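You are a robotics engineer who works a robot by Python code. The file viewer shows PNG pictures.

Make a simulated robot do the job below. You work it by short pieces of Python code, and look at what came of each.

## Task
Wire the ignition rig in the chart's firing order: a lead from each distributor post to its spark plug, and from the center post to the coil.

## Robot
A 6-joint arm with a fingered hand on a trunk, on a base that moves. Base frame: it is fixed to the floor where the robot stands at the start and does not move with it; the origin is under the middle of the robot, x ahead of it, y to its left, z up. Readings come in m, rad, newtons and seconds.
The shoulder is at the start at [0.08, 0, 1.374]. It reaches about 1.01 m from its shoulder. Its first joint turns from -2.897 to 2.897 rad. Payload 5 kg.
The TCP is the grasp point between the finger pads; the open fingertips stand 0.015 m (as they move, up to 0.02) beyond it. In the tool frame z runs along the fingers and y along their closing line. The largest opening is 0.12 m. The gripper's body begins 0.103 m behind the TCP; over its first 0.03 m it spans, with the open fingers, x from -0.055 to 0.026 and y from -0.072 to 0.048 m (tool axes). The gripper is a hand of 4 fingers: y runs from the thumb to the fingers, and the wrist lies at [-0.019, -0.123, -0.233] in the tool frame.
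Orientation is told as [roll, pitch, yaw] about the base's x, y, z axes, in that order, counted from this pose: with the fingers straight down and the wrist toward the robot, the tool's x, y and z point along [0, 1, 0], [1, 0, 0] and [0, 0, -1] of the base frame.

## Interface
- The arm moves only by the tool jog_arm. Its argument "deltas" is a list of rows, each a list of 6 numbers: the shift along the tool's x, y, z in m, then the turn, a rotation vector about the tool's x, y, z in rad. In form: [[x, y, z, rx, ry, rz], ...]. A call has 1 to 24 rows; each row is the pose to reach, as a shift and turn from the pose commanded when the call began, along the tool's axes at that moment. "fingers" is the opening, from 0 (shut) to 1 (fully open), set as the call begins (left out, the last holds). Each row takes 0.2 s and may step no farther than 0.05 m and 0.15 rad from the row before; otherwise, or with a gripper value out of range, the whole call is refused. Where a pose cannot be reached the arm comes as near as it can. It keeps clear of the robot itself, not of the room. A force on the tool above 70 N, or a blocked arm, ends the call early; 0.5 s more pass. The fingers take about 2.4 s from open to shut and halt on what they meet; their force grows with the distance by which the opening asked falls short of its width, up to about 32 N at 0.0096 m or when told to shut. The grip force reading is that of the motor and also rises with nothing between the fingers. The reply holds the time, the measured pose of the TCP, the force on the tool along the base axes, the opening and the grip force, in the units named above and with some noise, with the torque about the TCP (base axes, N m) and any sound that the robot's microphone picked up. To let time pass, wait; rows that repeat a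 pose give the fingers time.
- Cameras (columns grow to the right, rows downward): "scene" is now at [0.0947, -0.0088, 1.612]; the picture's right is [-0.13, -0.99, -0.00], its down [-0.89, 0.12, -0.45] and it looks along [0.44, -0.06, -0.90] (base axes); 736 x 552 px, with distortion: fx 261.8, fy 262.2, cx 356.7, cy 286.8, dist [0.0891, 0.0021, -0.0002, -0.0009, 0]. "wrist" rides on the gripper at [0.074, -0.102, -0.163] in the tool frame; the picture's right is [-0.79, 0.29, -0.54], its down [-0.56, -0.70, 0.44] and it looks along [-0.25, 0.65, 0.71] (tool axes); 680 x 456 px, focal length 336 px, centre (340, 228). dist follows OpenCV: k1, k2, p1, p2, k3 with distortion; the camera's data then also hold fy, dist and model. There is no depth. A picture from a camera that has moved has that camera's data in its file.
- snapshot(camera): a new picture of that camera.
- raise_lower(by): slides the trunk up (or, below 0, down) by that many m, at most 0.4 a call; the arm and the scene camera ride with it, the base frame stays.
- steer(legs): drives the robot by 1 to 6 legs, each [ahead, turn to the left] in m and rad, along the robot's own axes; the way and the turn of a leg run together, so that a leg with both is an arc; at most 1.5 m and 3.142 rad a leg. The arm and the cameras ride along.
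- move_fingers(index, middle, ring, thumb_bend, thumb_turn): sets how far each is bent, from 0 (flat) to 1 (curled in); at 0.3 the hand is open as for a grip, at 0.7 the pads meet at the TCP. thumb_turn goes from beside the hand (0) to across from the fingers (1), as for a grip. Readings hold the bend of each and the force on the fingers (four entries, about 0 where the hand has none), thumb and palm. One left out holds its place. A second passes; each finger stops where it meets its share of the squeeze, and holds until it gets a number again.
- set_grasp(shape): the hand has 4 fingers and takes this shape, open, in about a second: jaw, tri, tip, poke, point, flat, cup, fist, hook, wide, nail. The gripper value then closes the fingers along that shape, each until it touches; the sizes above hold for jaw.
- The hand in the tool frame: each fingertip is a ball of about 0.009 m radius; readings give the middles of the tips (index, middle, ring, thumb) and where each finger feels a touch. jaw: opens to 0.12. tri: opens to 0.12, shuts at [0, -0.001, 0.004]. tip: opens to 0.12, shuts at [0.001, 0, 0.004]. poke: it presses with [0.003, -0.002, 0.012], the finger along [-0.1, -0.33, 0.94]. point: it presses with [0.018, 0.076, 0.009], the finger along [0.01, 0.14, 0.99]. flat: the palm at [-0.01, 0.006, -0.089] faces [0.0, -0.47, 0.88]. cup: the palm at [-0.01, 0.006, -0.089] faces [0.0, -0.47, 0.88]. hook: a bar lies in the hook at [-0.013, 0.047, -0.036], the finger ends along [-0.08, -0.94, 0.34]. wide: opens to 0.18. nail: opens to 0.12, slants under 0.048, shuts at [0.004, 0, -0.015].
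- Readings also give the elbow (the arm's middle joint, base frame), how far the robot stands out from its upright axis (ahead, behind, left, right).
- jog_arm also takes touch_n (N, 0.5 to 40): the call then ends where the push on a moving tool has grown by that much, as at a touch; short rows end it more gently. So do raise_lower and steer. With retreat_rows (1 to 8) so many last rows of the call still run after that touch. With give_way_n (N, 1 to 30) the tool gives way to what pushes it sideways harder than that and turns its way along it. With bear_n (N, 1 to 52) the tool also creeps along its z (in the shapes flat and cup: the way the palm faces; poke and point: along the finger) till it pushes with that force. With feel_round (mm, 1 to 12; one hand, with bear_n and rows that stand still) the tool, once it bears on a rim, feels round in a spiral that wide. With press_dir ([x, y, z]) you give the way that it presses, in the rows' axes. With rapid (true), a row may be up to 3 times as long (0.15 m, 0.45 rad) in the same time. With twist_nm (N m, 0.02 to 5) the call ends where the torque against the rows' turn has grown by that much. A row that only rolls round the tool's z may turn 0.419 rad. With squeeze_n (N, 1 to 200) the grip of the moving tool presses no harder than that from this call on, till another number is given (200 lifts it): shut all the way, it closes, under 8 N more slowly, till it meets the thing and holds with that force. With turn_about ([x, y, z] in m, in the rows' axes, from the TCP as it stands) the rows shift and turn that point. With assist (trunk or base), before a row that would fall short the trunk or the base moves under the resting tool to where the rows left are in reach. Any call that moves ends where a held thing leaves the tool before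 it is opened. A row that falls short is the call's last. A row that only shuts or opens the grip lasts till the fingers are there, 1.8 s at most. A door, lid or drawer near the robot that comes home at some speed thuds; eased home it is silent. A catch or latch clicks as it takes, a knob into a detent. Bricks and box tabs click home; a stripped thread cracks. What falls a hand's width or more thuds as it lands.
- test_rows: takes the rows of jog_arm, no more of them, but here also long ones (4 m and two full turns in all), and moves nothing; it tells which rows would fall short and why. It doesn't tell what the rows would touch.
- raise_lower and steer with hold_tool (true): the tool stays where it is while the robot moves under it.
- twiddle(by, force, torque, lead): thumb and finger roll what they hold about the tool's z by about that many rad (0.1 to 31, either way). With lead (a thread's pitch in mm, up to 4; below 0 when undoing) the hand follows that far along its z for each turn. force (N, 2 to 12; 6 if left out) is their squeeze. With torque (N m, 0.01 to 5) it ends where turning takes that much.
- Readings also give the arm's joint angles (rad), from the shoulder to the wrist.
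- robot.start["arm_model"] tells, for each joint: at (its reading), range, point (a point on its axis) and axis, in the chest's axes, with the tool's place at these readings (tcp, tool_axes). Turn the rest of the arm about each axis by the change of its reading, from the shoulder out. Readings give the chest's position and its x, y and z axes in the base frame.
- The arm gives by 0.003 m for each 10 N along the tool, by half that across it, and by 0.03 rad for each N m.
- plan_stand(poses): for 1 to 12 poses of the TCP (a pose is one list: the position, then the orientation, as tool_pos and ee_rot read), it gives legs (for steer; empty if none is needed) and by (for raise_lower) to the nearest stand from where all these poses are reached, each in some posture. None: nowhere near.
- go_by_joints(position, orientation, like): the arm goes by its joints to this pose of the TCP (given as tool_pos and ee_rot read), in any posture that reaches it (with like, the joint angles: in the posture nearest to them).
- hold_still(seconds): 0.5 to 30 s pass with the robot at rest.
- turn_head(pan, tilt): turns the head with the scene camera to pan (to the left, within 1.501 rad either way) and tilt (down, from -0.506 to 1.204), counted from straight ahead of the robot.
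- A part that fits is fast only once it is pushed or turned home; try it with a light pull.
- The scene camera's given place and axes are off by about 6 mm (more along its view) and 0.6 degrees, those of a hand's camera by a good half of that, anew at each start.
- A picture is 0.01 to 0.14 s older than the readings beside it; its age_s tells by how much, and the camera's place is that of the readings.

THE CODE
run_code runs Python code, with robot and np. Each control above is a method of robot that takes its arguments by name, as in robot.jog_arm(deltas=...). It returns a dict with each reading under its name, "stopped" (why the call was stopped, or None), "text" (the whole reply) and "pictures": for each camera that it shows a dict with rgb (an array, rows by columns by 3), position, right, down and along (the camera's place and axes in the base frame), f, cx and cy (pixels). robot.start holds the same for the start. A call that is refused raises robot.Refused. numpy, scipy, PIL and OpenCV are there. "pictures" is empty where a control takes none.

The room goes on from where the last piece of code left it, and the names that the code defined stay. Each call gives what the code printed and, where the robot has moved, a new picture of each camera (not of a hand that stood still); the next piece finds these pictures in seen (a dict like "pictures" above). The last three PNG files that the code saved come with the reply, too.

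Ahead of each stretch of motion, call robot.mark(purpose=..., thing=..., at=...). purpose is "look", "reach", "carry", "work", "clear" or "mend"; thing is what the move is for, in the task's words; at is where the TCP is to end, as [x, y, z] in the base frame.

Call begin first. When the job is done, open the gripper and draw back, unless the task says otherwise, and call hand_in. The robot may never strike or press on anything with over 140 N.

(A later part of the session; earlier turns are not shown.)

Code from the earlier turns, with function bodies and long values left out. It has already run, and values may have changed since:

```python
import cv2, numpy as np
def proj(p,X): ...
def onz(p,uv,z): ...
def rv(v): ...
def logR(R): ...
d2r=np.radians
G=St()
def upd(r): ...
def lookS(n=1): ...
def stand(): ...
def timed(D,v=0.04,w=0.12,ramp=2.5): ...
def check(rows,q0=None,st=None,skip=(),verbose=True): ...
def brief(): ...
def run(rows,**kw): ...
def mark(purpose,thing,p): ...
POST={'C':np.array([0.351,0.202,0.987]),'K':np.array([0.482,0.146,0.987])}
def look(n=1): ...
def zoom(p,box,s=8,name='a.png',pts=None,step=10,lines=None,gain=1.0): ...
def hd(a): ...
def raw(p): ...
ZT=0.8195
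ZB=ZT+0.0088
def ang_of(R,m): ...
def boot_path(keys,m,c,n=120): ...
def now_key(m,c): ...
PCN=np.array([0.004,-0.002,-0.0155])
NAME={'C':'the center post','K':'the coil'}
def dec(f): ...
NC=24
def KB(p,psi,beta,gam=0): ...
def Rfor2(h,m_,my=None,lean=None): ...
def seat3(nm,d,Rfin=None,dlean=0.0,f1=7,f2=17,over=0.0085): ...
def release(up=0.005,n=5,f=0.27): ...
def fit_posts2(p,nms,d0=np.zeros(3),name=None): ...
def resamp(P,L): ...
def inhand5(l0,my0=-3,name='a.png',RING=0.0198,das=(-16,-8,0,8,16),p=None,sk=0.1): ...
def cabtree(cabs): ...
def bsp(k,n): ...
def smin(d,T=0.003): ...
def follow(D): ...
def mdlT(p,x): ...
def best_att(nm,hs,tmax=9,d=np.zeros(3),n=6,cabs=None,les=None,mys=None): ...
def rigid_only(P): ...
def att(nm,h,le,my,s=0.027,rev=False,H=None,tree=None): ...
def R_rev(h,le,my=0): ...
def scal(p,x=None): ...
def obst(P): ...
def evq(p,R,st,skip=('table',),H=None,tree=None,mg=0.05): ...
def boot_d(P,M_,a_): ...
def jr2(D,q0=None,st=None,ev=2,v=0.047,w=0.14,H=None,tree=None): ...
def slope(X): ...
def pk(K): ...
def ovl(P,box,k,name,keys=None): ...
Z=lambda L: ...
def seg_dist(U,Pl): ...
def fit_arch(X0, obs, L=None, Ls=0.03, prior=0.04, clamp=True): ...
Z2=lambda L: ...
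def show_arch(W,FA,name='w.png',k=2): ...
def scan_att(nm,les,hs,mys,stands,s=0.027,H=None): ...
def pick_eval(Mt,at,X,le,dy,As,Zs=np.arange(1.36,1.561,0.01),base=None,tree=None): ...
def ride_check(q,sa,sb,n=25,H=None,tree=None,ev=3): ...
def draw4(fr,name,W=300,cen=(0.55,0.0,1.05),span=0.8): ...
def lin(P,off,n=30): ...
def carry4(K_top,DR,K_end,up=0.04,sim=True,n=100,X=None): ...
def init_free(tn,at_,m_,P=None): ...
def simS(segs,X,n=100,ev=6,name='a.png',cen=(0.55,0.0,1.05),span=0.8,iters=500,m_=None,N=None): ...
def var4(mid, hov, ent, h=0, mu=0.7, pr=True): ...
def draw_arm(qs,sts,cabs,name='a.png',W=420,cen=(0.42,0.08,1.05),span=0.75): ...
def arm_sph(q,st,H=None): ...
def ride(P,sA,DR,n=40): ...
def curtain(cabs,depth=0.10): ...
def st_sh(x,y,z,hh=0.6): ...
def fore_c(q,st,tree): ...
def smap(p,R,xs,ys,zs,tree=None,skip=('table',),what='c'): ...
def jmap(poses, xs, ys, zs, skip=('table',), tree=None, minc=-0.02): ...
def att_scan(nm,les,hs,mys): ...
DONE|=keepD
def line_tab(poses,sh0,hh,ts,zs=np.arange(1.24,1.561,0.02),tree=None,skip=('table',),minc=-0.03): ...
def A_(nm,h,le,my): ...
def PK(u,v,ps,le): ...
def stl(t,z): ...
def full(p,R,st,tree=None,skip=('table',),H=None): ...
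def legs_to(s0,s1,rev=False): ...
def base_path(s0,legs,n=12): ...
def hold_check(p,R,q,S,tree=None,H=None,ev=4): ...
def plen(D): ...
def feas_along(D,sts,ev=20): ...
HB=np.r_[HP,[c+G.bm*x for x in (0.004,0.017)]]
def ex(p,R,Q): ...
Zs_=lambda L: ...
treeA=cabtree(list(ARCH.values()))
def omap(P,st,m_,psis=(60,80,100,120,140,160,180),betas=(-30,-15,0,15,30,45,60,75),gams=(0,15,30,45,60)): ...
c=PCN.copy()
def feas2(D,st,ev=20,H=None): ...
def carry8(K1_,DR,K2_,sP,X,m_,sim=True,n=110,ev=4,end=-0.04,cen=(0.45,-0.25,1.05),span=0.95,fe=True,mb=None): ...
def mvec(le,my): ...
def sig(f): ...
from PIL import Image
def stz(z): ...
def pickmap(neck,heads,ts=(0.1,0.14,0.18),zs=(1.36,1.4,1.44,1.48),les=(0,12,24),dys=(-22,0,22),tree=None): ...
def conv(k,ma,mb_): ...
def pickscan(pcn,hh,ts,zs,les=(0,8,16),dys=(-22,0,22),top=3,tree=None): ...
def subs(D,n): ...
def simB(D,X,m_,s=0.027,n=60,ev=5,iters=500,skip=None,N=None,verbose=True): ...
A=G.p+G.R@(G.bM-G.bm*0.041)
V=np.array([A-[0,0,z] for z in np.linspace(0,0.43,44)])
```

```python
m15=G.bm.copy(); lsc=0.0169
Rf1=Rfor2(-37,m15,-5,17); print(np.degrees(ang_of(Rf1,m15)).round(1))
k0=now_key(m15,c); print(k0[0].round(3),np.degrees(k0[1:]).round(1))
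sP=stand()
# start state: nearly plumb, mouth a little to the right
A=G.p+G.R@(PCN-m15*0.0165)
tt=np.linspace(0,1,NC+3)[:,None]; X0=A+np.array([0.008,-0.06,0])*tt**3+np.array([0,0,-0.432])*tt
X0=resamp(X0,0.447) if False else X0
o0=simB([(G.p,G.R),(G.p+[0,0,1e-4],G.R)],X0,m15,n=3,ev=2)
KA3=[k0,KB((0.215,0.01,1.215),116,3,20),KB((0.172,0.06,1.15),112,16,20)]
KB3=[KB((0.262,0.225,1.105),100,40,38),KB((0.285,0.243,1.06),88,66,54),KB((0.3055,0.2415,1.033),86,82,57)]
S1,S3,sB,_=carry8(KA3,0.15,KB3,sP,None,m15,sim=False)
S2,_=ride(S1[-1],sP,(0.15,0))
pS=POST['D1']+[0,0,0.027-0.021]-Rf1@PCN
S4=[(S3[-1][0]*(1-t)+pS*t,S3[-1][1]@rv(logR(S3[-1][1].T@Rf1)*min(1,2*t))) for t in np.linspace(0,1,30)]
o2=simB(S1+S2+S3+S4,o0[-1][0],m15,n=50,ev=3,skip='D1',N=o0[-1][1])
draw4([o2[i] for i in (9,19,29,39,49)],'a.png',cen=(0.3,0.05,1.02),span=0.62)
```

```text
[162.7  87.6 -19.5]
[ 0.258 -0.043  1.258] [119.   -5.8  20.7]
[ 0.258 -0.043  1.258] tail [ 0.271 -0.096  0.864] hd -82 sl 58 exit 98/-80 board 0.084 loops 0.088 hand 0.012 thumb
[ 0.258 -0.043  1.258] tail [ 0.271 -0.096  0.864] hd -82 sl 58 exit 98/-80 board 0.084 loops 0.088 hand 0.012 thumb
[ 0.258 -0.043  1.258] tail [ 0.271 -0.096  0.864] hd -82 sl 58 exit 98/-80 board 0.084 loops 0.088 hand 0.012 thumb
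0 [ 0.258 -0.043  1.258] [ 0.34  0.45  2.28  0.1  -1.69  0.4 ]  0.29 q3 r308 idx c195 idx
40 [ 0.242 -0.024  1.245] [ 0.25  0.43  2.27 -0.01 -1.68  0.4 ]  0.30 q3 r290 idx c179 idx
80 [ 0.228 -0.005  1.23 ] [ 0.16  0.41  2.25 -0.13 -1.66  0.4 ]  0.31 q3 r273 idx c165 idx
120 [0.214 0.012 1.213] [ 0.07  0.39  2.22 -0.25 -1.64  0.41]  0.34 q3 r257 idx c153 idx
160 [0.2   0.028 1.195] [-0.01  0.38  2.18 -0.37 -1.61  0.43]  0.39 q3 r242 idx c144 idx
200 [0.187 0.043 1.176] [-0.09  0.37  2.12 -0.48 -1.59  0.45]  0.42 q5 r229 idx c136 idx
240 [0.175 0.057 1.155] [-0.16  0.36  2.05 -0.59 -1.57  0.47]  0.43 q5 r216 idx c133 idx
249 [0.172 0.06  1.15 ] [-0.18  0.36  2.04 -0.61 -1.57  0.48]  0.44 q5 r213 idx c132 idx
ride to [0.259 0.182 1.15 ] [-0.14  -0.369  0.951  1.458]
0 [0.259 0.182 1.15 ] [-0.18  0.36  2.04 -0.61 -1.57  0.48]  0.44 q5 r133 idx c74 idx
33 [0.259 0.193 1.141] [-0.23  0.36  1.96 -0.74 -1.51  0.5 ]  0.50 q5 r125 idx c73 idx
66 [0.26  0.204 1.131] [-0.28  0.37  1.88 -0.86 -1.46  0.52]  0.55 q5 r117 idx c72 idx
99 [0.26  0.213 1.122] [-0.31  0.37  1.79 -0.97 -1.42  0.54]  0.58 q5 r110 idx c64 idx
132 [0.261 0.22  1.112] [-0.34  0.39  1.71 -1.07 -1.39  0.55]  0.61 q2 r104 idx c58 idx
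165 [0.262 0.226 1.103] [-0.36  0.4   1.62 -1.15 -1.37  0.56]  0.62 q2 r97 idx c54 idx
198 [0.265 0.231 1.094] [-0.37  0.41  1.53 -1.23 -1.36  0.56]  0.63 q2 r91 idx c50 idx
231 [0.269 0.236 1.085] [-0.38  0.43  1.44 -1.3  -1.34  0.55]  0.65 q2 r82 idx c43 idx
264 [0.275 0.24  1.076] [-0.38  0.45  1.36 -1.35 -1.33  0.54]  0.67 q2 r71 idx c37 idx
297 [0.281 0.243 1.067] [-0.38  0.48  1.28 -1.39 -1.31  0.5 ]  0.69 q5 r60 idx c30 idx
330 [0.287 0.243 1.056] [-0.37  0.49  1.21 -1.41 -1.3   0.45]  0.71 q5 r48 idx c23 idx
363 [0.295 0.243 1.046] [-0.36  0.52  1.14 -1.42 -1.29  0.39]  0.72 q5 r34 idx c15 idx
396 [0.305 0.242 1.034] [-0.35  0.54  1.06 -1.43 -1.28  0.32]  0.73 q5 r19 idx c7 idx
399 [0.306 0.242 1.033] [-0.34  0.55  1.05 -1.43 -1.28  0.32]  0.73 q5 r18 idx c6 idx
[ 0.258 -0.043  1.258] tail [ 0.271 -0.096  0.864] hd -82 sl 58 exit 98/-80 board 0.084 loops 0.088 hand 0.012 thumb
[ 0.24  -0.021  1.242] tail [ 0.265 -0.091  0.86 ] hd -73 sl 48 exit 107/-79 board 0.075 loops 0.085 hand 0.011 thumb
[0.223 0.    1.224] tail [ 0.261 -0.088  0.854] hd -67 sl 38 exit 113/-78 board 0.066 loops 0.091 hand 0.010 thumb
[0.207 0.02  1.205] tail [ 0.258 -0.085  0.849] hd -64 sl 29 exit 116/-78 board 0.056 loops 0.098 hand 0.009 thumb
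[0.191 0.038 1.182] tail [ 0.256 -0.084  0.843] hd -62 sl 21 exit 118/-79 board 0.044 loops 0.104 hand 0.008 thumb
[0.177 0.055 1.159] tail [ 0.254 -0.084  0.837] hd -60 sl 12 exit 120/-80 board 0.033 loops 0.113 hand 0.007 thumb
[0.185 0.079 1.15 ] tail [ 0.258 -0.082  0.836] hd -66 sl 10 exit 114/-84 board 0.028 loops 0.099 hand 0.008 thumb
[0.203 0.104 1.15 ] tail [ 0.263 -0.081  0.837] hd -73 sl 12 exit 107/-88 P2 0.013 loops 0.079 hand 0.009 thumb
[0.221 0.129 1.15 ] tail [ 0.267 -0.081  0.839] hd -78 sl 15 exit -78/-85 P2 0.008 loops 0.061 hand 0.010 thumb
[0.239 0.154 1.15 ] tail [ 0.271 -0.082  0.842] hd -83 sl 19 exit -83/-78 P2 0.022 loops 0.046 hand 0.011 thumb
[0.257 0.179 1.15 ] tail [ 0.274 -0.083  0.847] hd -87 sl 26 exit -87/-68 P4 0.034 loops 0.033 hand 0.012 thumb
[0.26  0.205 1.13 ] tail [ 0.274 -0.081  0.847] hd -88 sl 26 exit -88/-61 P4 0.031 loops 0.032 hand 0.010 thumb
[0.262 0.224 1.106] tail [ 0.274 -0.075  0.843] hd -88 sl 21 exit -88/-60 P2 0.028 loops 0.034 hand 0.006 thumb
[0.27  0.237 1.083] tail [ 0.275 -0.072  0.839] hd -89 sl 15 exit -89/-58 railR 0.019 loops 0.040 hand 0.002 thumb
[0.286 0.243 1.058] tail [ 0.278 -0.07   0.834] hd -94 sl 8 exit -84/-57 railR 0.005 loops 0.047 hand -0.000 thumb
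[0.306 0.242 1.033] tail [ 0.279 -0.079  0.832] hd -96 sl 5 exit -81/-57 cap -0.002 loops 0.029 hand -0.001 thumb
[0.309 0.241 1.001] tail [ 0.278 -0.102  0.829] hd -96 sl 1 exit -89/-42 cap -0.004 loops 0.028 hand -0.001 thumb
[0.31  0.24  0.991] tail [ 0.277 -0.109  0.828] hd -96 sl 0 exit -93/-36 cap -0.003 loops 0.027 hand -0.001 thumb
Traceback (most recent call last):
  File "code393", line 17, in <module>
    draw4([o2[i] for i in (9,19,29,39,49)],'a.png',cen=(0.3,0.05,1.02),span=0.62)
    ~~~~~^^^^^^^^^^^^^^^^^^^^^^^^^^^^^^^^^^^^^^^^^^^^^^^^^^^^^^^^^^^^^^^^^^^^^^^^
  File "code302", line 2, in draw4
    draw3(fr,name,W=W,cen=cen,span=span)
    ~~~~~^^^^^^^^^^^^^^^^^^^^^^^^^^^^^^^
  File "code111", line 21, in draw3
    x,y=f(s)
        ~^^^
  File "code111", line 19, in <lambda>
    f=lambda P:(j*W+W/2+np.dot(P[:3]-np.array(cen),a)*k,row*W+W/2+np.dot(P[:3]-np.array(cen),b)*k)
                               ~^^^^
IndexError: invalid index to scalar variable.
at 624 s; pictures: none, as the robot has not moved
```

```python
KA3=[k0,KB((0.217,0.005,1.222),116,3,20),KB((0.18,0.052,1.172),112,14,20)]
S1,S3,sB,_=carry8(KA3,0.15,KB3,sP,None,m15,sim=False,fe=False)
rows=timed(follow(S1),v=0.025,w=0.1); print(len(rows)); cc=check(rows,skip=('table',))
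mark('carry','seventh lead to the distributor post of plug 8',POST['D1']+[0,0,0.01])
r=run(rows)
lookS(1); Sa=G.S
r=upd(robot.steer(legs=[[0.15,0.0]])); brief(); print(stand())
look(2); lookS(2)
cen=proj(G.S,np.array([[0.3,0.05,0.9]]))[0]; zoom(G.S,(cen[0]-90,cen[1]-80,cen[0]+90,cen[1]+70),s=6,name='b.png',step=20)
```

```text
9
rows 9 clear (0.226, 'idx', 'D6', 8) joint margin 0.30 max step 0.11 end q [-0.14  0.39  2.08 -0.57 -1.61  0.45]
t 625.8 p [0.1844 0.0512 1.1608] F [ 0.4 -0.2  0.2] w 0.0092 grip 29.8 stop None {'touch': [[0.0045, 0.0078, -0.0126], None, None, [0.0066, -0.0092, -0.0126]]}
t 627.8 p [0.2735 0.174  1.1611] F [ 0.  -0.3  0. ] w 0.0092 grip 29.9 stop None {'touch': [[0.0036, 0.008, -0.0132], None, None, [0.006, -0.0084, -0.0116]]}
(np.float64(-0.13843669669856143), np.float64(-0.36857751017552676), np.float64(0.9515474589334716), np.float64(1.4572))
at 628 s; pictures: scene, wrist, b.png
```

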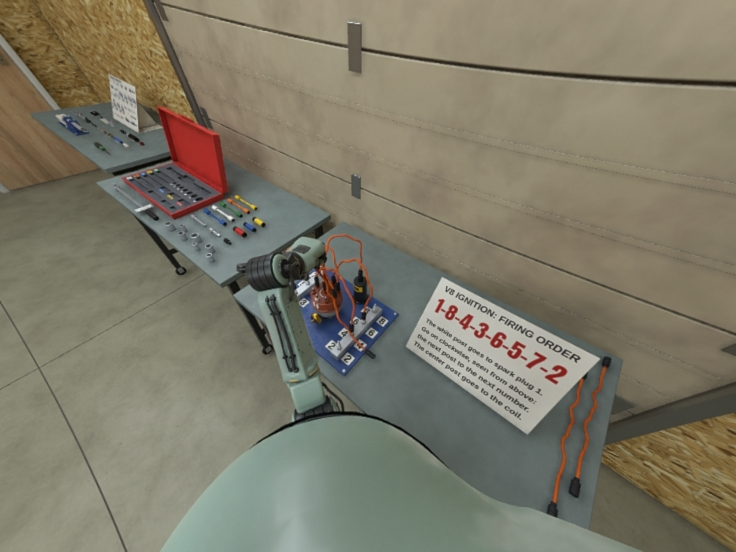

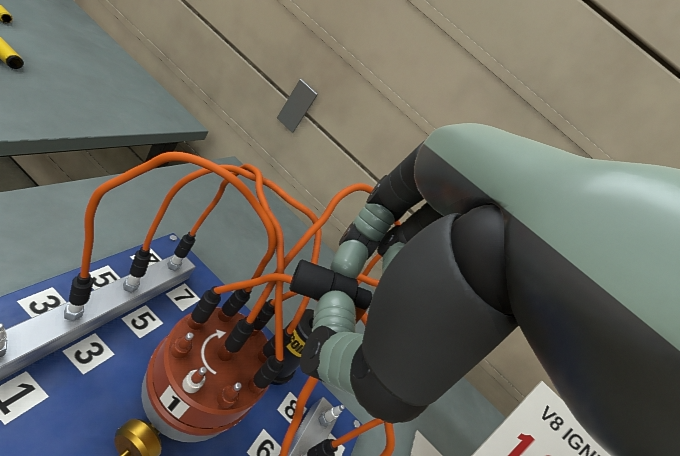

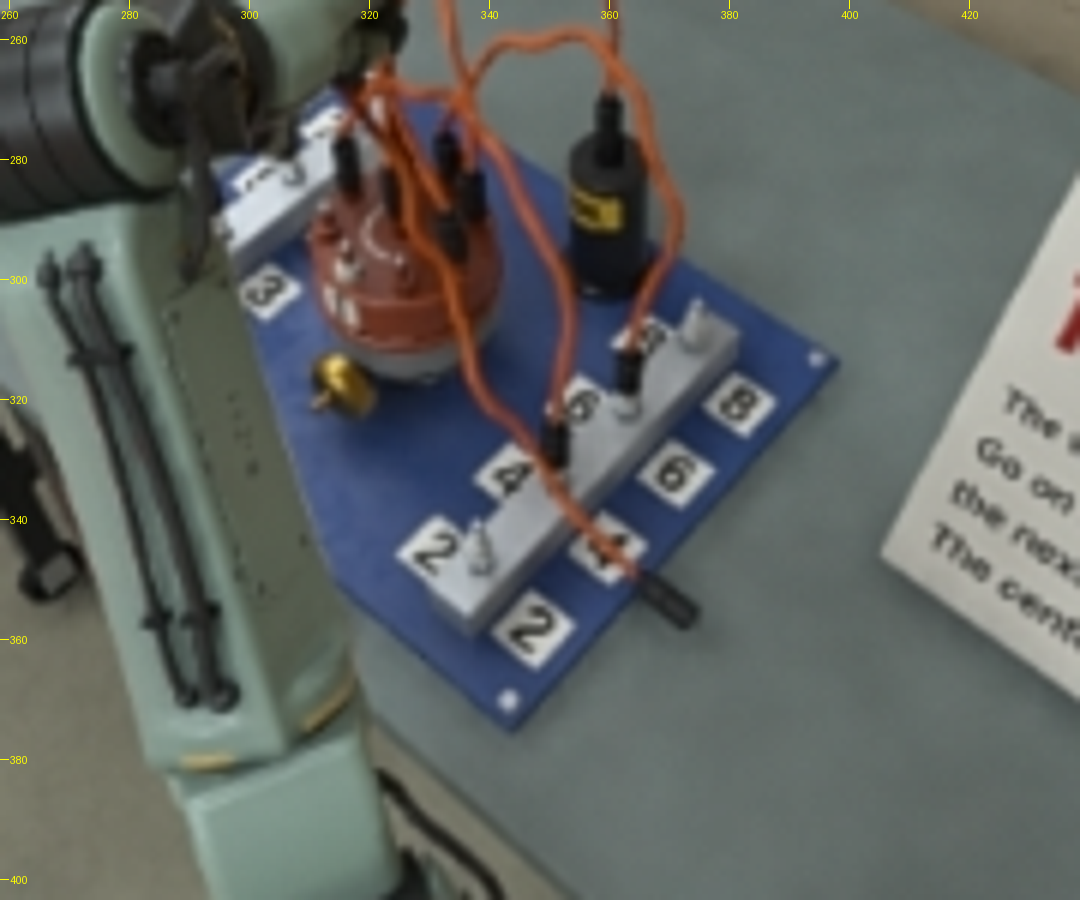

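```python
off=np.array([0.1963,-0.0158,0])*0
bfr=onz(G.S,(344,375.5),ZB); bbr=onz(G.S,(398.5,313.7),ZB); print(bfr,bbr, 'P2',onz(G.S,(338,340),0.9083),POST['P2'],'P8',onz(G.S,(374.5,303.5),0.9083),POST['P8'])
print('mouth',onz(G.S,(373,356),0.83),'neck',onz(G.S,(365,349),0.843))
sP=stand(); k0=now_key(m15,c); print(k0[0].round(3),np.degrees(k0[1:]).round(1))
A=G.p+G.R@(PCN-m15*0.0165); Mo=np.array([0.283,-0.088,0.829])
tt=np.linspace(0,1,NC+3)[:,None]; X0=A*(1-tt)+Mo*tt+np.array([0,0.025,-0.025])*np.sin(np.pi*tt)
o0=simB([(G.p,G.R),(G.p+[0,0,1e-4],G.R)],X0,m15,n=3,ev=5)
Xs=o0[-1][0]
cen=proj(G.S,np.array([[0.3,0.05,0.9]]))[0]; zoom(G.S,(cen[0]-70,cen[1]-70,cen[0]+70,cen[1]+60),s=6,name='b.png',step=20,lines=[proj(G.S,Xs+[0.003,0.016,0])])
def tryD1(KK,n=36,ev=4):
    S3=boot_path([k0]+KK,m15,c,n=300)
    S4=[(S3[-1][0]*(1-t)+pS*t,S3[-1][1]@rv(logR(S3[-1][1].T@Rf1)*min(1,2*t))) for t in np.linspace(0,1,30)]
    o=simB(S3+S4,Xs,m15,n=n,ev=ev,skip='D1',N=o0[-1][1]); return S3,o
S3,o2=tryD1([KB((0.255,0.175,1.10),104,24,30),KB((0.252,0.195,1.05),94,42,45),KB((0.275,0.232,1.04),88,66,54),KB((0.3055,0.2415,1.033),86,82,57)])
```

```text
[ 0.1979 -0.0167  0.8283] [ 0.5353 -0.0146  0.8283] P2 [0.2537 0.0582 0.9083] [0.2375 0.0511 0.9083] P8 [0.4618 0.0585 0.9083] [0.4474 0.0509 0.9083]
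mouth [ 0.3185 -0.0497  0.83  ] neck [ 0.3156 -0.0142  0.843 ]
[0.267 0.174 1.174] [111.8  14.1  19.7]
[0.267 0.174 1.174] tail [ 0.281 -0.051  0.848] hd -88 sl 28 exit -88/-76 P4 0.022 loops 0.024 hand 0.011 thumb
[0.267 0.174 1.174] tail [ 0.281 -0.051  0.849] hd -88 sl 29 exit -88/-76 P4 0.022 loops 0.024 hand 0.011 thumb
[0.267 0.174 1.174] tail [ 0.281 -0.051  0.848] hd -88 sl 28 exit -88/-76 P4 0.022 loops 0.024 hand 0.011 thumb
[0.262 0.174 1.144] tail [ 0.28  -0.047  0.838] hd -86 sl 14 exit -86/-84 railR 0.01 loops 0.044 hand 0.009 thumb
[0.257 0.175 1.114] tail [ 0.279 -0.05   0.834] hd -84 sl 8 exit 103/-88 railR 0.002 loops 0.064 hand 0.006 thumb
[0.254 0.177 1.084] tail [ 0.282 -0.084  0.829] hd -84 sl 1 exit -81/-83 railR 0.002 loops 0.060 hand 0.005 thumb
[0.252 0.189 1.055] tail [ 0.284 -0.103  0.828] hd -85 sl -0 exit -81/-75 railR 0.002 loops 0.061 hand 0.003 thumb
[0.257 0.209 1.045] tail [ 0.285 -0.105  0.829] hd -85 sl 1 exit -85/-62 railR 0.005 loops 0.056 hand 0.002 thumb
[0.273 0.23  1.041] tail [ 0.287 -0.103  0.835] hd -88 sl 9 exit -88/-52 railR 0.017 loops 0.039 hand 0.001 thumb
[0.297 0.24  1.035] tail [ 0.291 -0.095  0.835] hd -93 sl 9 exit -84/-48 P4 0.0 loops 0.035 hand -0.000 thumb
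[0.308 0.241 1.013] tail [ 0.288 -0.095  0.829] hd -90 sl 1 exit -88/-44 railR -0.002 loops 0.028 hand -0.001 thumb
[0.31  0.24  0.991] tail [ 0.288 -0.109  0.828] hd -90 sl 0 exit -93/-36 cap -0.003 loops 0.027 hand -0.001 thumb
at 628 s; pictures: b.png
```

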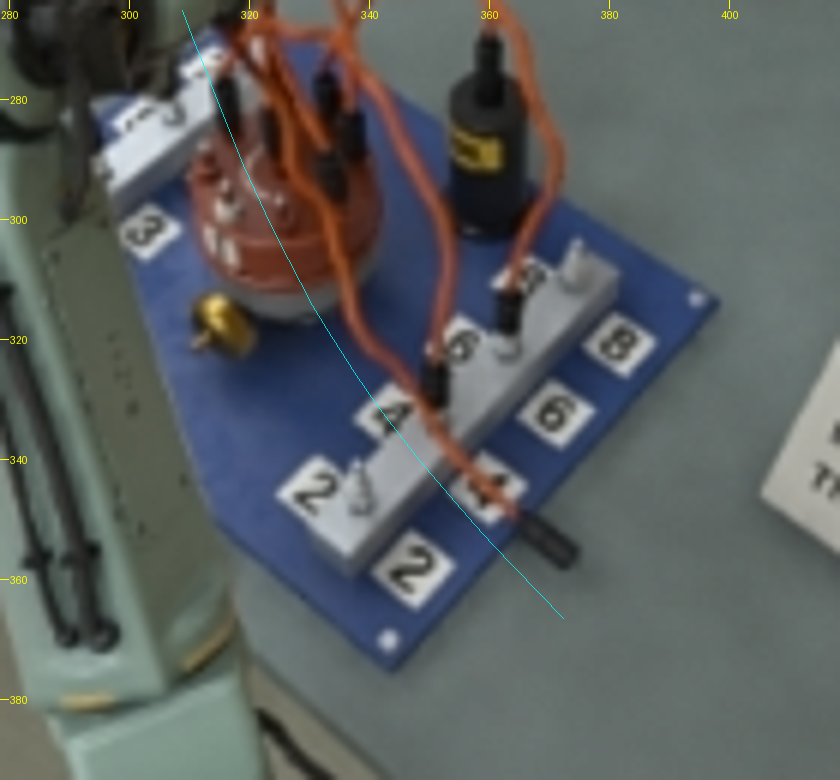

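```python
for pcn,hh in [((0.305,-0.05),-85),((0.305,-0.075),-85),((0.305,-0.10),-85),((0.29,-0.075),-100),((0.32,-0.075),-70)]:
    pickscan(pcn,hh,(-0.24,-0.2,-0.16,-0.12,-0.08),(1.458,1.48,1.5,1.52,1.54,1.56),top=3,tree=treeA)
```

```text
[ 0.305 -0.05 ] -85 53
   sc 0.78 le 0 dy -22 t -0.12 z 1.56 mj 0.25 r 0.017 idx c 0.035 palm [ 0.54  0.54  0.6   0.39 -1.63 -2.51]
   sc 0.78 le 0 dy -22 t -0.16 z 1.52 mj 0.26 r 0.017 idx c 0.035 palm [ 0.5   0.6   0.61  0.41 -1.69 -2.45]
   sc 0.78 le 0 dy -22 t -0.08 z 1.56 mj 0.26 r 0.017 idx c 0.035 palm [ 0.58  0.39  0.85  0.37 -1.74 -2.51]
[ 0.305 -0.075] -85 59
   sc 1.19 le 0 dy 0 t -0.12 z 1.56 mj 0.18 r 0.028 ring c 0.019 flange [ 0.5   0.56  0.55  0.21 -1.7  -2.82]
   sc 1.18 le 0 dy 0 t -0.12 z 1.54 mj 0.19 r 0.028 ring c 0.019 flange [ 0.5   0.5   0.72  0.21 -1.81 -2.8 ]
   sc 1.18 le 0 dy 0 t -0.16 z 1.52 mj 0.20 r 0.028 ring c 0.019 flange [ 0.46  0.63  0.55  0.23 -1.76 -2.77]
[ 0.305 -0.1  ] -85 63
   sc 1.48 le 8 dy -22 t -0.12 z 1.54 mj 0.22 r 0.031 ring c 0.062 flange [ 0.58  0.5   0.72  0.28 -1.79 -2.45]
   sc 1.43 le 8 dy -22 t -0.16 z 1.52 mj 0.21 r 0.031 ring c 0.062 flange [ 0.54  0.62  0.56  0.3  -1.75 -2.43]
   sc 1.43 le 0 dy -22 t -0.20 z 1.50 mj 0.26 r 0.038 ring c 0.083 palm [ 0.54  0.63  0.62  0.39 -1.74 -2.48]
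[ 0.29  -0.075] -100 94
   sc 1.24 le 0 dy 0 t -0.16 z 1.54 mj 0.26 r 0.025 ring c 0.044 flange [ 0.51  0.56  0.61  0.35 -1.7  -2.58]
   sc 1.24 le 0 dy 0 t -0.20 z 1.50 mj 0.24 r 0.025 ring c 0.044 flange [ 0.47  0.65  0.59  0.36 -1.75 -2.53]
   sc 1.24 le 0 dy 0 t -0.12 z 1.56 mj 0.28 r 0.025 ring c 0.044 flange [ 0.54  0.45  0.74  0.33 -1.73 -2.6 ]
[ 0.32  -0.075] -70 32
   sc 1.25 le 0 dy -22 t -0.12 z 1.54 mj 0.25 r 0.026 ring c 0.040 flange [ 0.54  0.55  0.63  0.26 -1.76 -2.73]
   sc 1.25 le 0 dy -22 t -0.16 z 1.50 mj 0.20 r 0.026 ring c 0.040 flange [ 0.5   0.63  0.61  0.28 -1.81 -2.68]
   sc 1.25 le 0 dy -22 t -0.08 z 1.56 mj 0.23 r 0.026 ring c 0.040 flange [ 0.58  0.45  0.75  0.24 -1.78 -2.76]
at 628 s; pictures: none, as the robot has not moved
```

```python
KK=[KB((0.255,0.176,1.105),104,24,30),KB((0.253,0.195,1.056),94,42,45),KB((0.274,0.232,1.044),88,66,54),KB((0.303,0.2425,1.036),86,82,57)]
S3=boot_path([k0]+KK,m15,c,n=300)
D=follow(S3); cc=jr2(D,v=0.022,w=0.11,ev=2,H=HB if False else None)
rows=timed(D,v=0.022,w=0.11,ramp=3); print(len(rows))
if cc and cc['mj']>0.05:
    r=run(rows,touch_n=None) if False else run(rows)
    look(3); lookS(2); G.ih[2]=0.027; inhand5(15,-6)
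    cen=proj(G.S,np.array([[0.3,0.05,0.9]]))[0]; zoom(G.S,(cen[0]-90,cen[1]-80,cen[0]+90,cen[1]+70),s=5,name='b.png',step=20)
    Image.fromarray(G.W['rgb']).resize((1020,684)).save('w.png')
```

```text
rows 16 clear (0.021, 'idx', 'D2', 15) joint margin 0.47 max step 0.13 end q [-0.35  0.54  1.06 -1.42 -1.29  0.3 ]
0 [0.266 0.174 1.17 ] [-0.16  0.38  2.08 -0.59 -1.61  0.46] r 149 idx c 77 idx
2 [0.259 0.175 1.136] [-0.22  0.31  2.02 -0.74 -1.5   0.54] r 123 idx c 65 idx
4 [0.254 0.177 1.094] [-0.31  0.25  1.88 -0.98 -1.39  0.65] r 96 idx c 59 ring
6 [0.253 0.188 1.065] [-0.37  0.26  1.69 -1.2  -1.34  0.72] r 78 idx c 63 idx
8 [0.255 0.203 1.052] [-0.4   0.32  1.52 -1.33 -1.34  0.67] r 68 thumb c 64 idx
10 [0.266 0.224 1.047] [-0.4   0.4   1.34 -1.39 -1.33  0.56] r 57 thumb c 55 idx
12 [0.282 0.237 1.041] [-0.38  0.48  1.19 -1.42 -1.31  0.43] r 43 idx c 41 idx
14 [0.3   0.242 1.037] [-0.35  0.54  1.08 -1.42 -1.29  0.32] r 24 idx c 23 idx
15 [0.303 0.243 1.036] [-0.35  0.54  1.06 -1.42 -1.29  0.3 ] r 21 idx c 21 idx
min: rigid 21 cable 21
17
t 631.6 p [0.3142 0.2352 1.035 ] F [-0.  -1.  -1.4] w 0.0091 grip 30.2 stop None {'touch': [[0.0046, 0.0081, -0.0132], None, None, [0.0052, -0.0087, -0.0122]]}
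code18:7: RuntimeWarning: invalid value encountered in arccos
  t=np.arccos(min(1,r0/d));P=[];N=[]
in hand: lean 11.7 m_y -6.7 s 0.0263 off 0.0020 y -0.0002 r 0.0088 ring 0.0198 n 30 7 M [ 0.0295 -0.0053 -0.0087] [(-24.7, [12.0, -7.0]), (-24.7, [12.0, -7.0]), (-24.7, [12.0, -7.0]), (-24.7, [12.0, -7.0]), (-24.7, [12.0, -7.0]), (-24.7, [12.0, -7.0])]
at 632 s; pictures: scene, wrist, a.png, b.png, w.png
```

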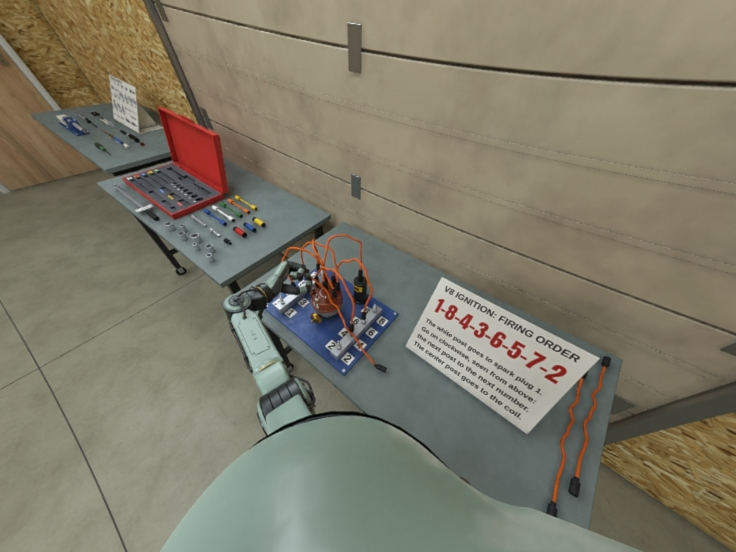

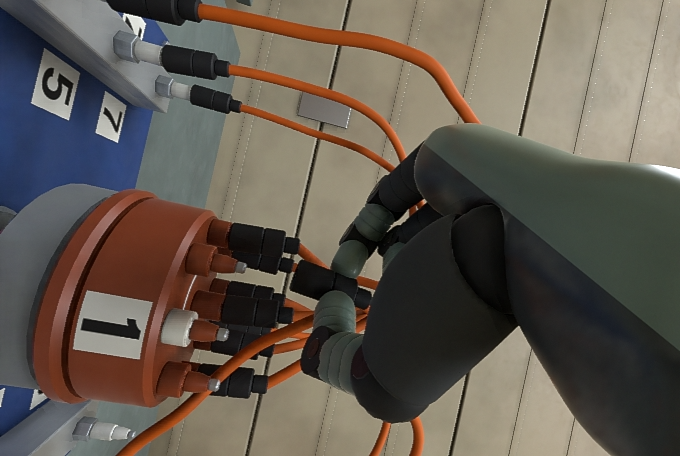

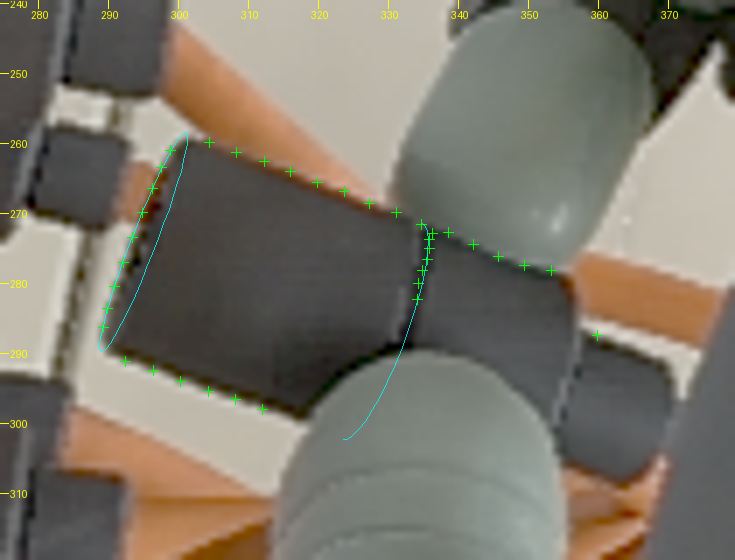

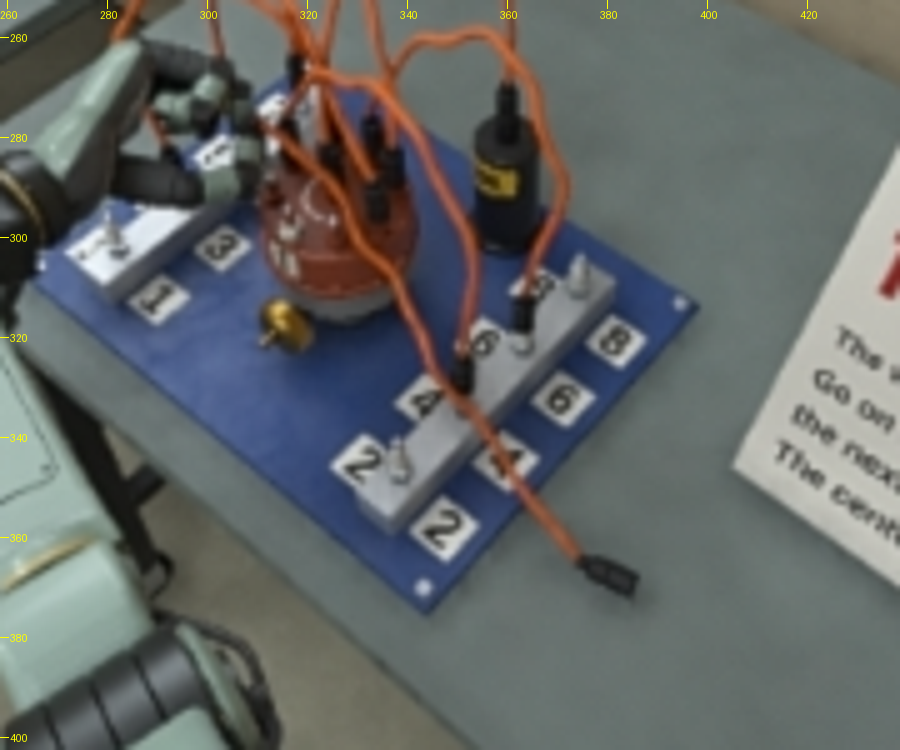

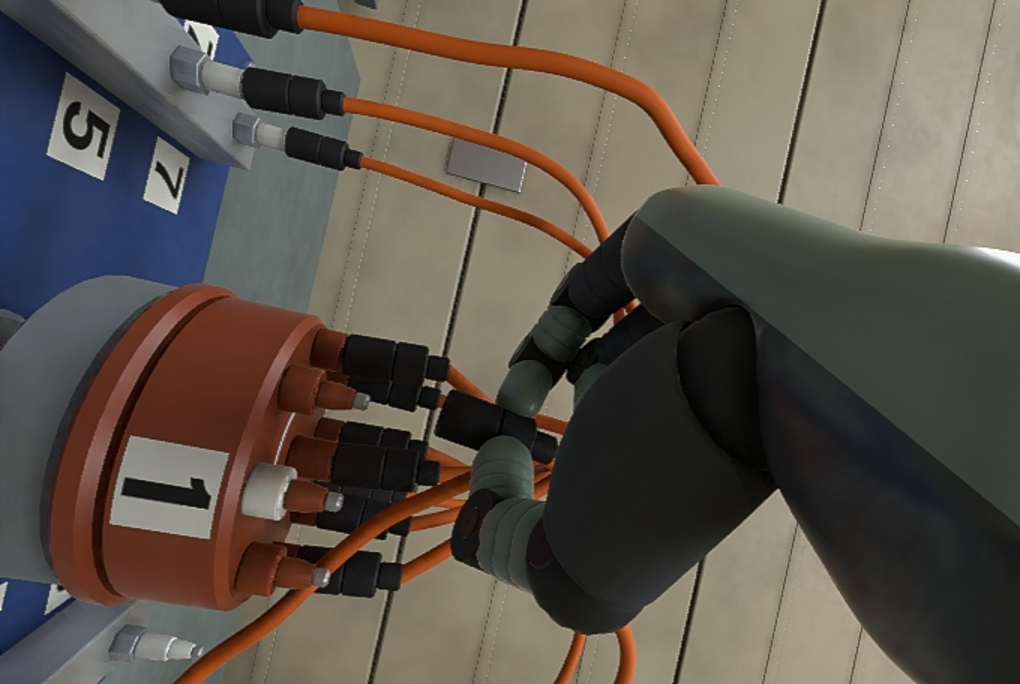

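```python
d=fit_posts2(raw(G.W),['D1','D0','D7'],np.array([0.001,0.0,-0.0007]),name='a.png'); print(d)
o=best_att('D1',(-42,-39,-36,-33),tmax=9,d=d,n=6)
print('mouth',(G.p+G.R@G.bM-POST['D1']-d).round(4), np.degrees(ang_of(G.R,G.bm)).round(1))
```

```text
posts [-2.5  3.2  0.2] posts shift [-0.2  0.1  0. ] sd [0.5 0.2 0.2] n 77 med res 0.39
[-0.0025  0.0032  0.0002]
-36 11.7 -6.7 0.0 (0.0063, 'idx', 'D2') 0.017 0.023 [-0.35  0.62  0.75 -1.53 -1.27  0.4 ]
-36 11.7 -3.7 3.0 (0.0065, 'idx', 'D2') 0.018 0.023 [-0.35  0.61  0.78 -1.49 -1.26  0.32]
-36 14.7 -6.7 3.0 (0.0063, 'idx', 'D2') 0.017 0.023 [-0.35  0.6   0.81 -1.48 -1.26  0.37]
-36 8.7 -6.7 3.0 (0.0063, 'idx', 'D2') 0.018 0.023 [-0.35  0.65  0.67 -1.59 -1.29  0.43]
-36 8.7 -3.7 4.2 (0.0065, 'idx', 'D2') 0.018 0.023 [-0.35  0.63  0.71 -1.55 -1.27  0.35]
-36 14.7 -3.7 4.2 (0.0065, 'idx', 'D2') 0.018 0.023 [-0.34  0.6   0.85 -1.44 -1.25  0.29]
mouth [-0.0069  0.0032  0.0266] [103.9  80.4  39.6]
at 632 s; pictures: a.png
```

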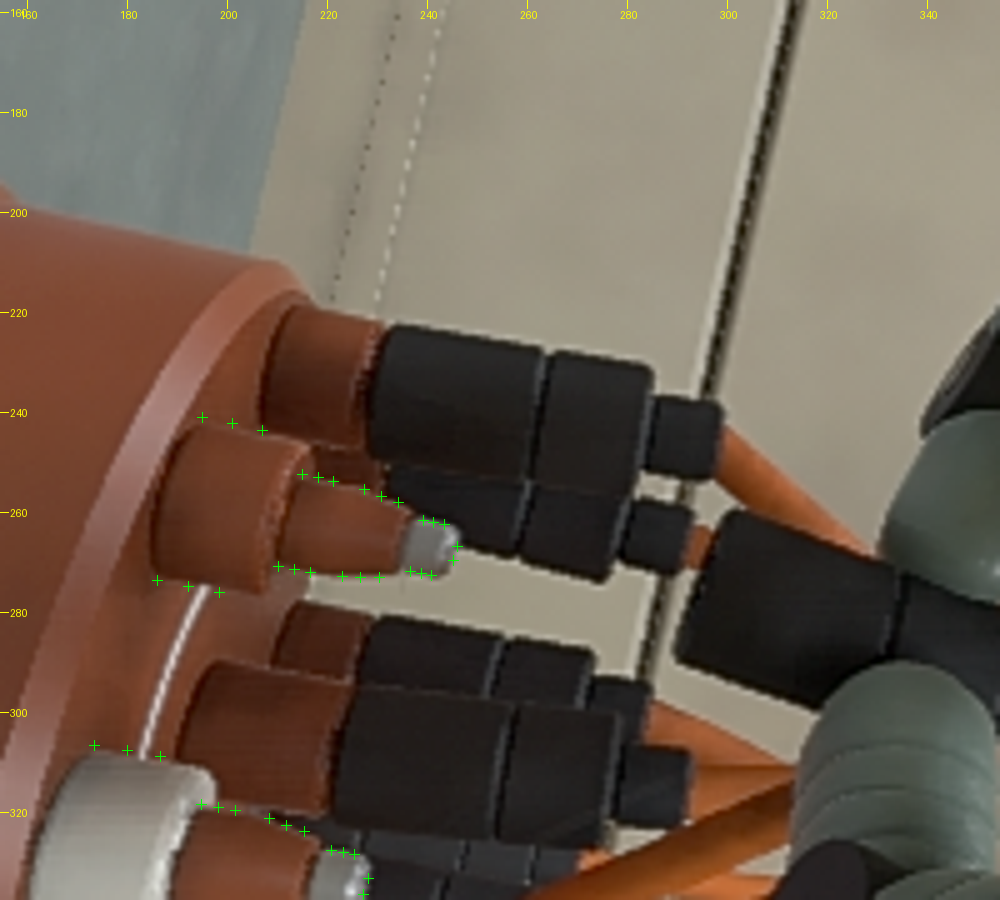

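```python
Rf=Rfor2(-36,G.bm,-4.7,13.7)
print(NAME['D1'])
ok=seat3('D1',d,Rf); print(ok)
look(2); lookS(1)
Image.fromarray(G.W['rgb']).resize((1020,684)).save('w.png')
```

```text
the distributor post for plug 8
mouth-post [-0.0069  0.0032  0.0266] tilt 2.8 turn 9.8
t 634.1 p [0.3203 0.2354 1.0007] F [0.7 0.7 4. ] w 0.009 grip 30.3 stop None {'touch': [[0.0038, 0.0086, -0.0132], None, None, [0.0049, -0.0085, -0.0119]]}
pinch rel [-0.0005 -0.0011 -0.0115] F [0.7 0.7 4. ]
t 636.1 p [0.3194 0.2378 0.9902] F [ 0.1 -0.2 11.9] w 0.0087 grip 29.5 stop None {'touch': [[0.0032, 0.0082, -0.0124], None, None, [0.0027, -0.0088, -0.0118]], 'heard': 'snap'}
pinch rel [-0.0014  0.0013 -0.022 ] snap [29.1, 0.1, 0.0, 0.1, 26.8, 0.0]
True
at 636 s; pictures: scene, wrist, w.png
```

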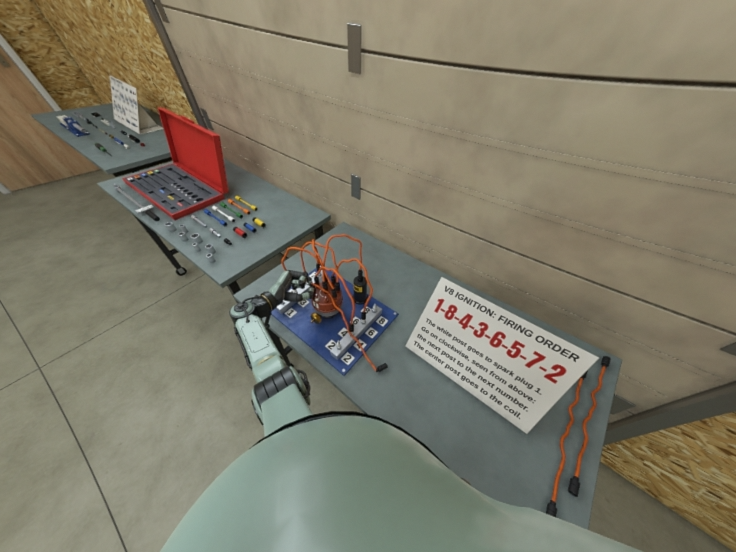

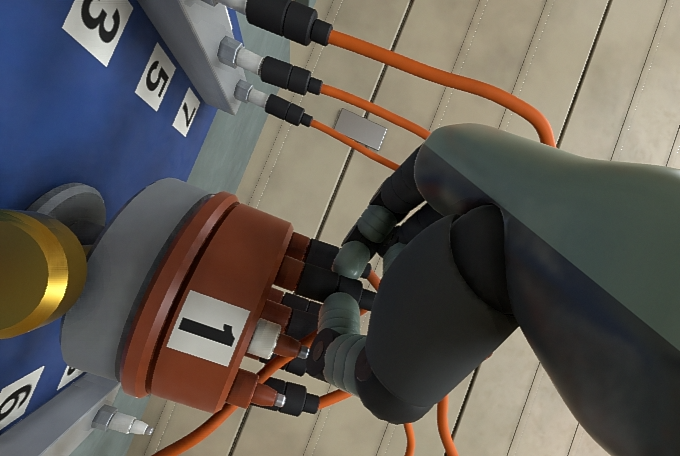

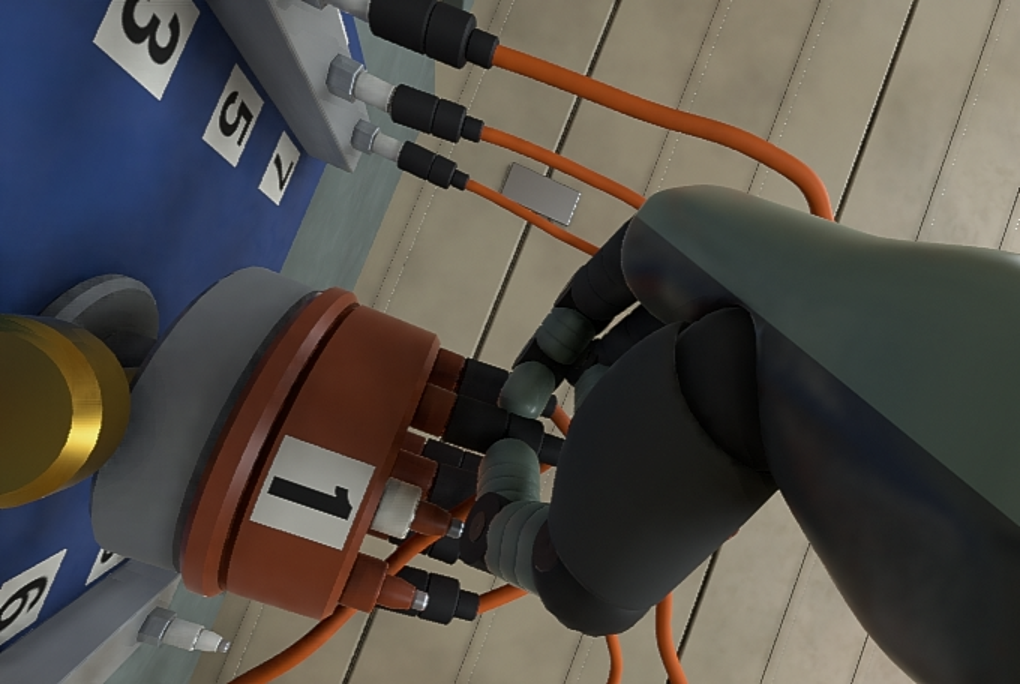

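```python
DONE.add('D1')
mark('clear','lead on the distributor post of plug 8',G.p+[0,0,0.01])
r=release(up=0.010,n=4,f=0.21)
lookS(4)
cen=proj(G.S,np.array([[0.3,-0.03,0.85]]))[0]; zoom(G.S,(cen[0]-50,cen[1]-55,cen[0]+50,cen[1]+35),s=10,name='b.png',step=10,gain=1.2)
Image.fromarray(G.W['rgb']).resize((1020,684)).save('w.png')
```

```text
t 637.4 p [0.3205 0.2356 0.995 ] F [-0.2 -0.2  0. ] w 0.0283 grip 0.2 stop None {}
at 637 s; pictures: scene, wrist, b.png, w.png
```

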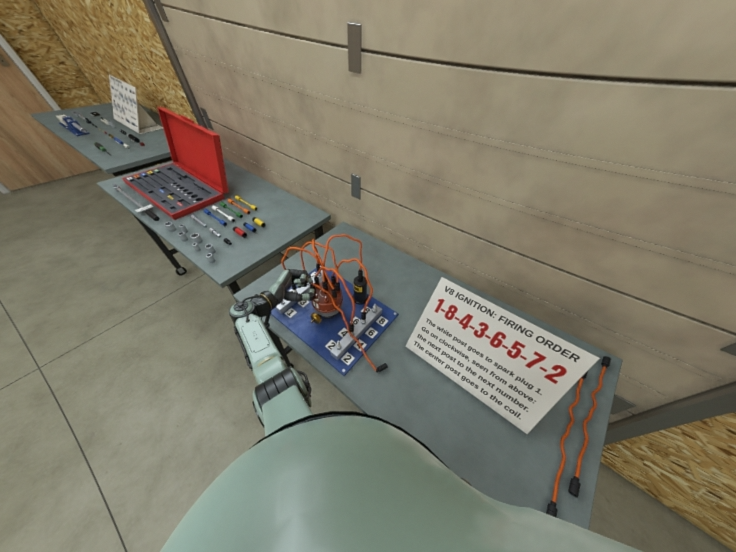

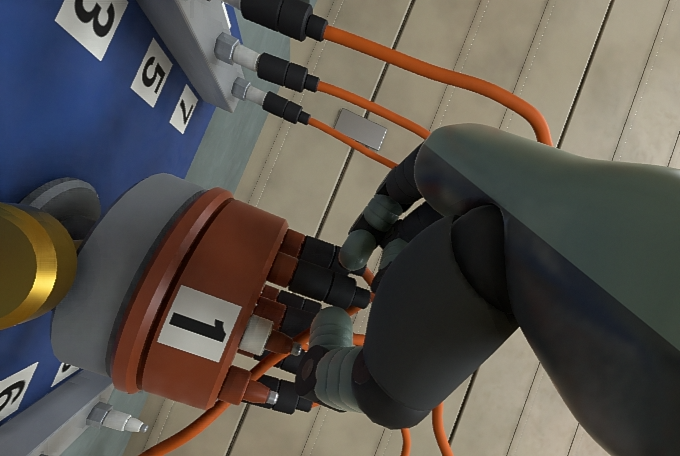

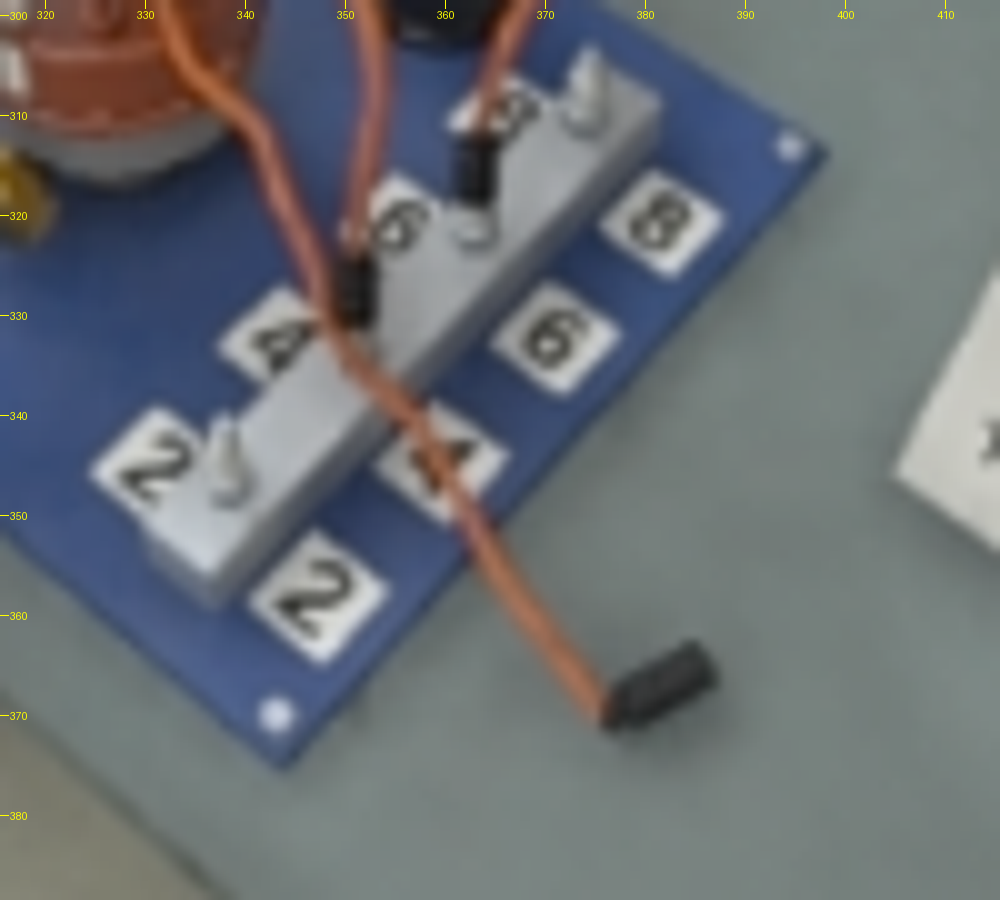

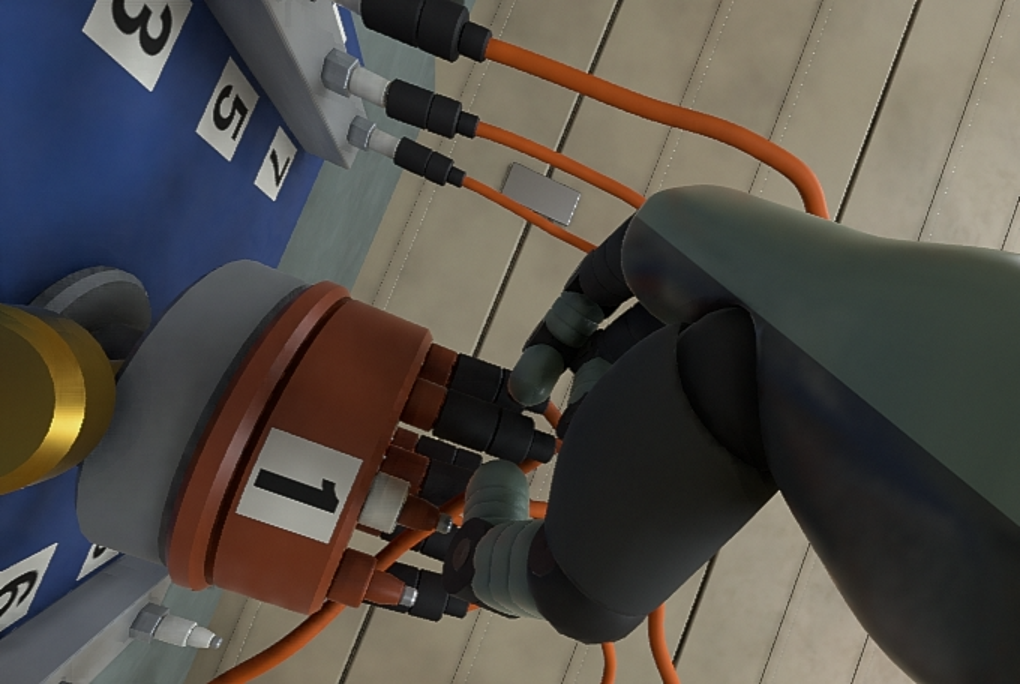

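```python
hc_off=np.array([0.010,0.012,0])
Mo=onz(G.S,(386.3,364.6),ZB)-hc_off; Ne=onz(G.S,(376.3,370),ZB)-hc_off
print(Mo,Ne,np.degrees(np.arctan2(*(Mo-Ne)[[1,0]])),np.linalg.norm(Mo-Ne))
hh=np.degrees(np.arctan2(*(Mo-Ne)[[1,0]])); pcn=Mo-0.028*hd(d2r(hh))
res=pickscan(pcn[:2],hh,(-0.16,-0.1,-0.04,0.04),(1.42,1.458,1.5,1.54),les=(16,24,30,36),dys=(-20,-10,0,10),top=0)
for b in res:
    if b[2] in(-10,0) and b[3] in (-0.16,-0.1): print('   sc %.2f le %d dy %d t %.2f z %.2f mj %.2f r %.3f %s c %.3f %s %s'%b)
```

```text
[ 0.3136 -0.1179  0.8283] [ 0.2748 -0.1028  0.8283] -21.330251880314492 0.04158687701495296
[ 0.288 -0.108] -21.330251880314492 56
   sc 1.08 le 24 dy 0 t -0.16 z 1.50 mj 0.13 r 0.040 thumb c 0.024 fore [ 0.11  0.25  1.15 -0.57 -1.88  2.88]
   sc 0.89 le 24 dy 0 t -0.10 z 1.54 mj 0.10 r 0.040 thumb c 0.024 fore [ 0.13  0.12  1.21 -0.57 -1.8   2.9 ]
   sc 0.87 le 24 dy 0 t -0.10 z 1.50 mj 0.09 r 0.040 thumb c 0.024 fore [ 0.13  0.09  1.37 -0.59 -1.91  2.83]
   sc 0.81 le 30 dy 0 t -0.10 z 1.50 mj 0.08 r 0.031 flange c 0.028 cam [ 0.09  0.08  1.34 -0.65 -1.89  2.93]
   sc 0.58 le 36 dy 0 t -0.16 z 1.46 mj 0.03 r 0.023 flange c 0.026 cam [ 0.04  0.21  1.26 -0.73 -1.94  2.97]
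   sc 0.55 le 24 dy 0 t -0.16 z 1.54 mj 0.05 r 0.040 thumb c 0.024 fore [ 0.11  0.3   0.96 -0.55 -1.75  2.96]
   sc 0.53 le 30 dy 0 t -0.16 z 1.50 mj 0.03 r 0.031 flange c 0.028 cam [ 0.07  0.25  1.12 -0.63 -1.85  2.97]
   sc 0.43 le 16 dy 0 t -0.16 z 1.54 mj 0.17 r 0.040 flange c 0.000 fore [ 0.17  0.31  0.98 -0.47 -1.79  2.83]
   sc 0.43 le 16 dy 0 t -0.16 z 1.50 mj 0.09 r 0.040 flange c 0.000 fore [ 0.17  0.27  1.16 -0.49 -1.91  2.76]
   sc 0.43 le 16 dy 0 t -0.10 z 1.54 mj 0.17 r 0.040 flange c 0.000 fore [ 0.19  0.14  1.23 -0.49 -1.84  2.78]
   sc 0.43 le 16 dy 0 t -0.10 z 1.50 mj 0.06 r 0.040 flange c 0.000 fore [ 0.19  0.11  1.38 -0.51 -1.95  2.71]
   sc -0.84 le 16 dy -10 t -0.10 z 1.54 mj 0.09 r 0.028 flange c -0.024 fore [ 0.22  0.2   1.15 -0.42 -1.88  2.91]
at 637 s; pictures: none, as the robot has not moved
```

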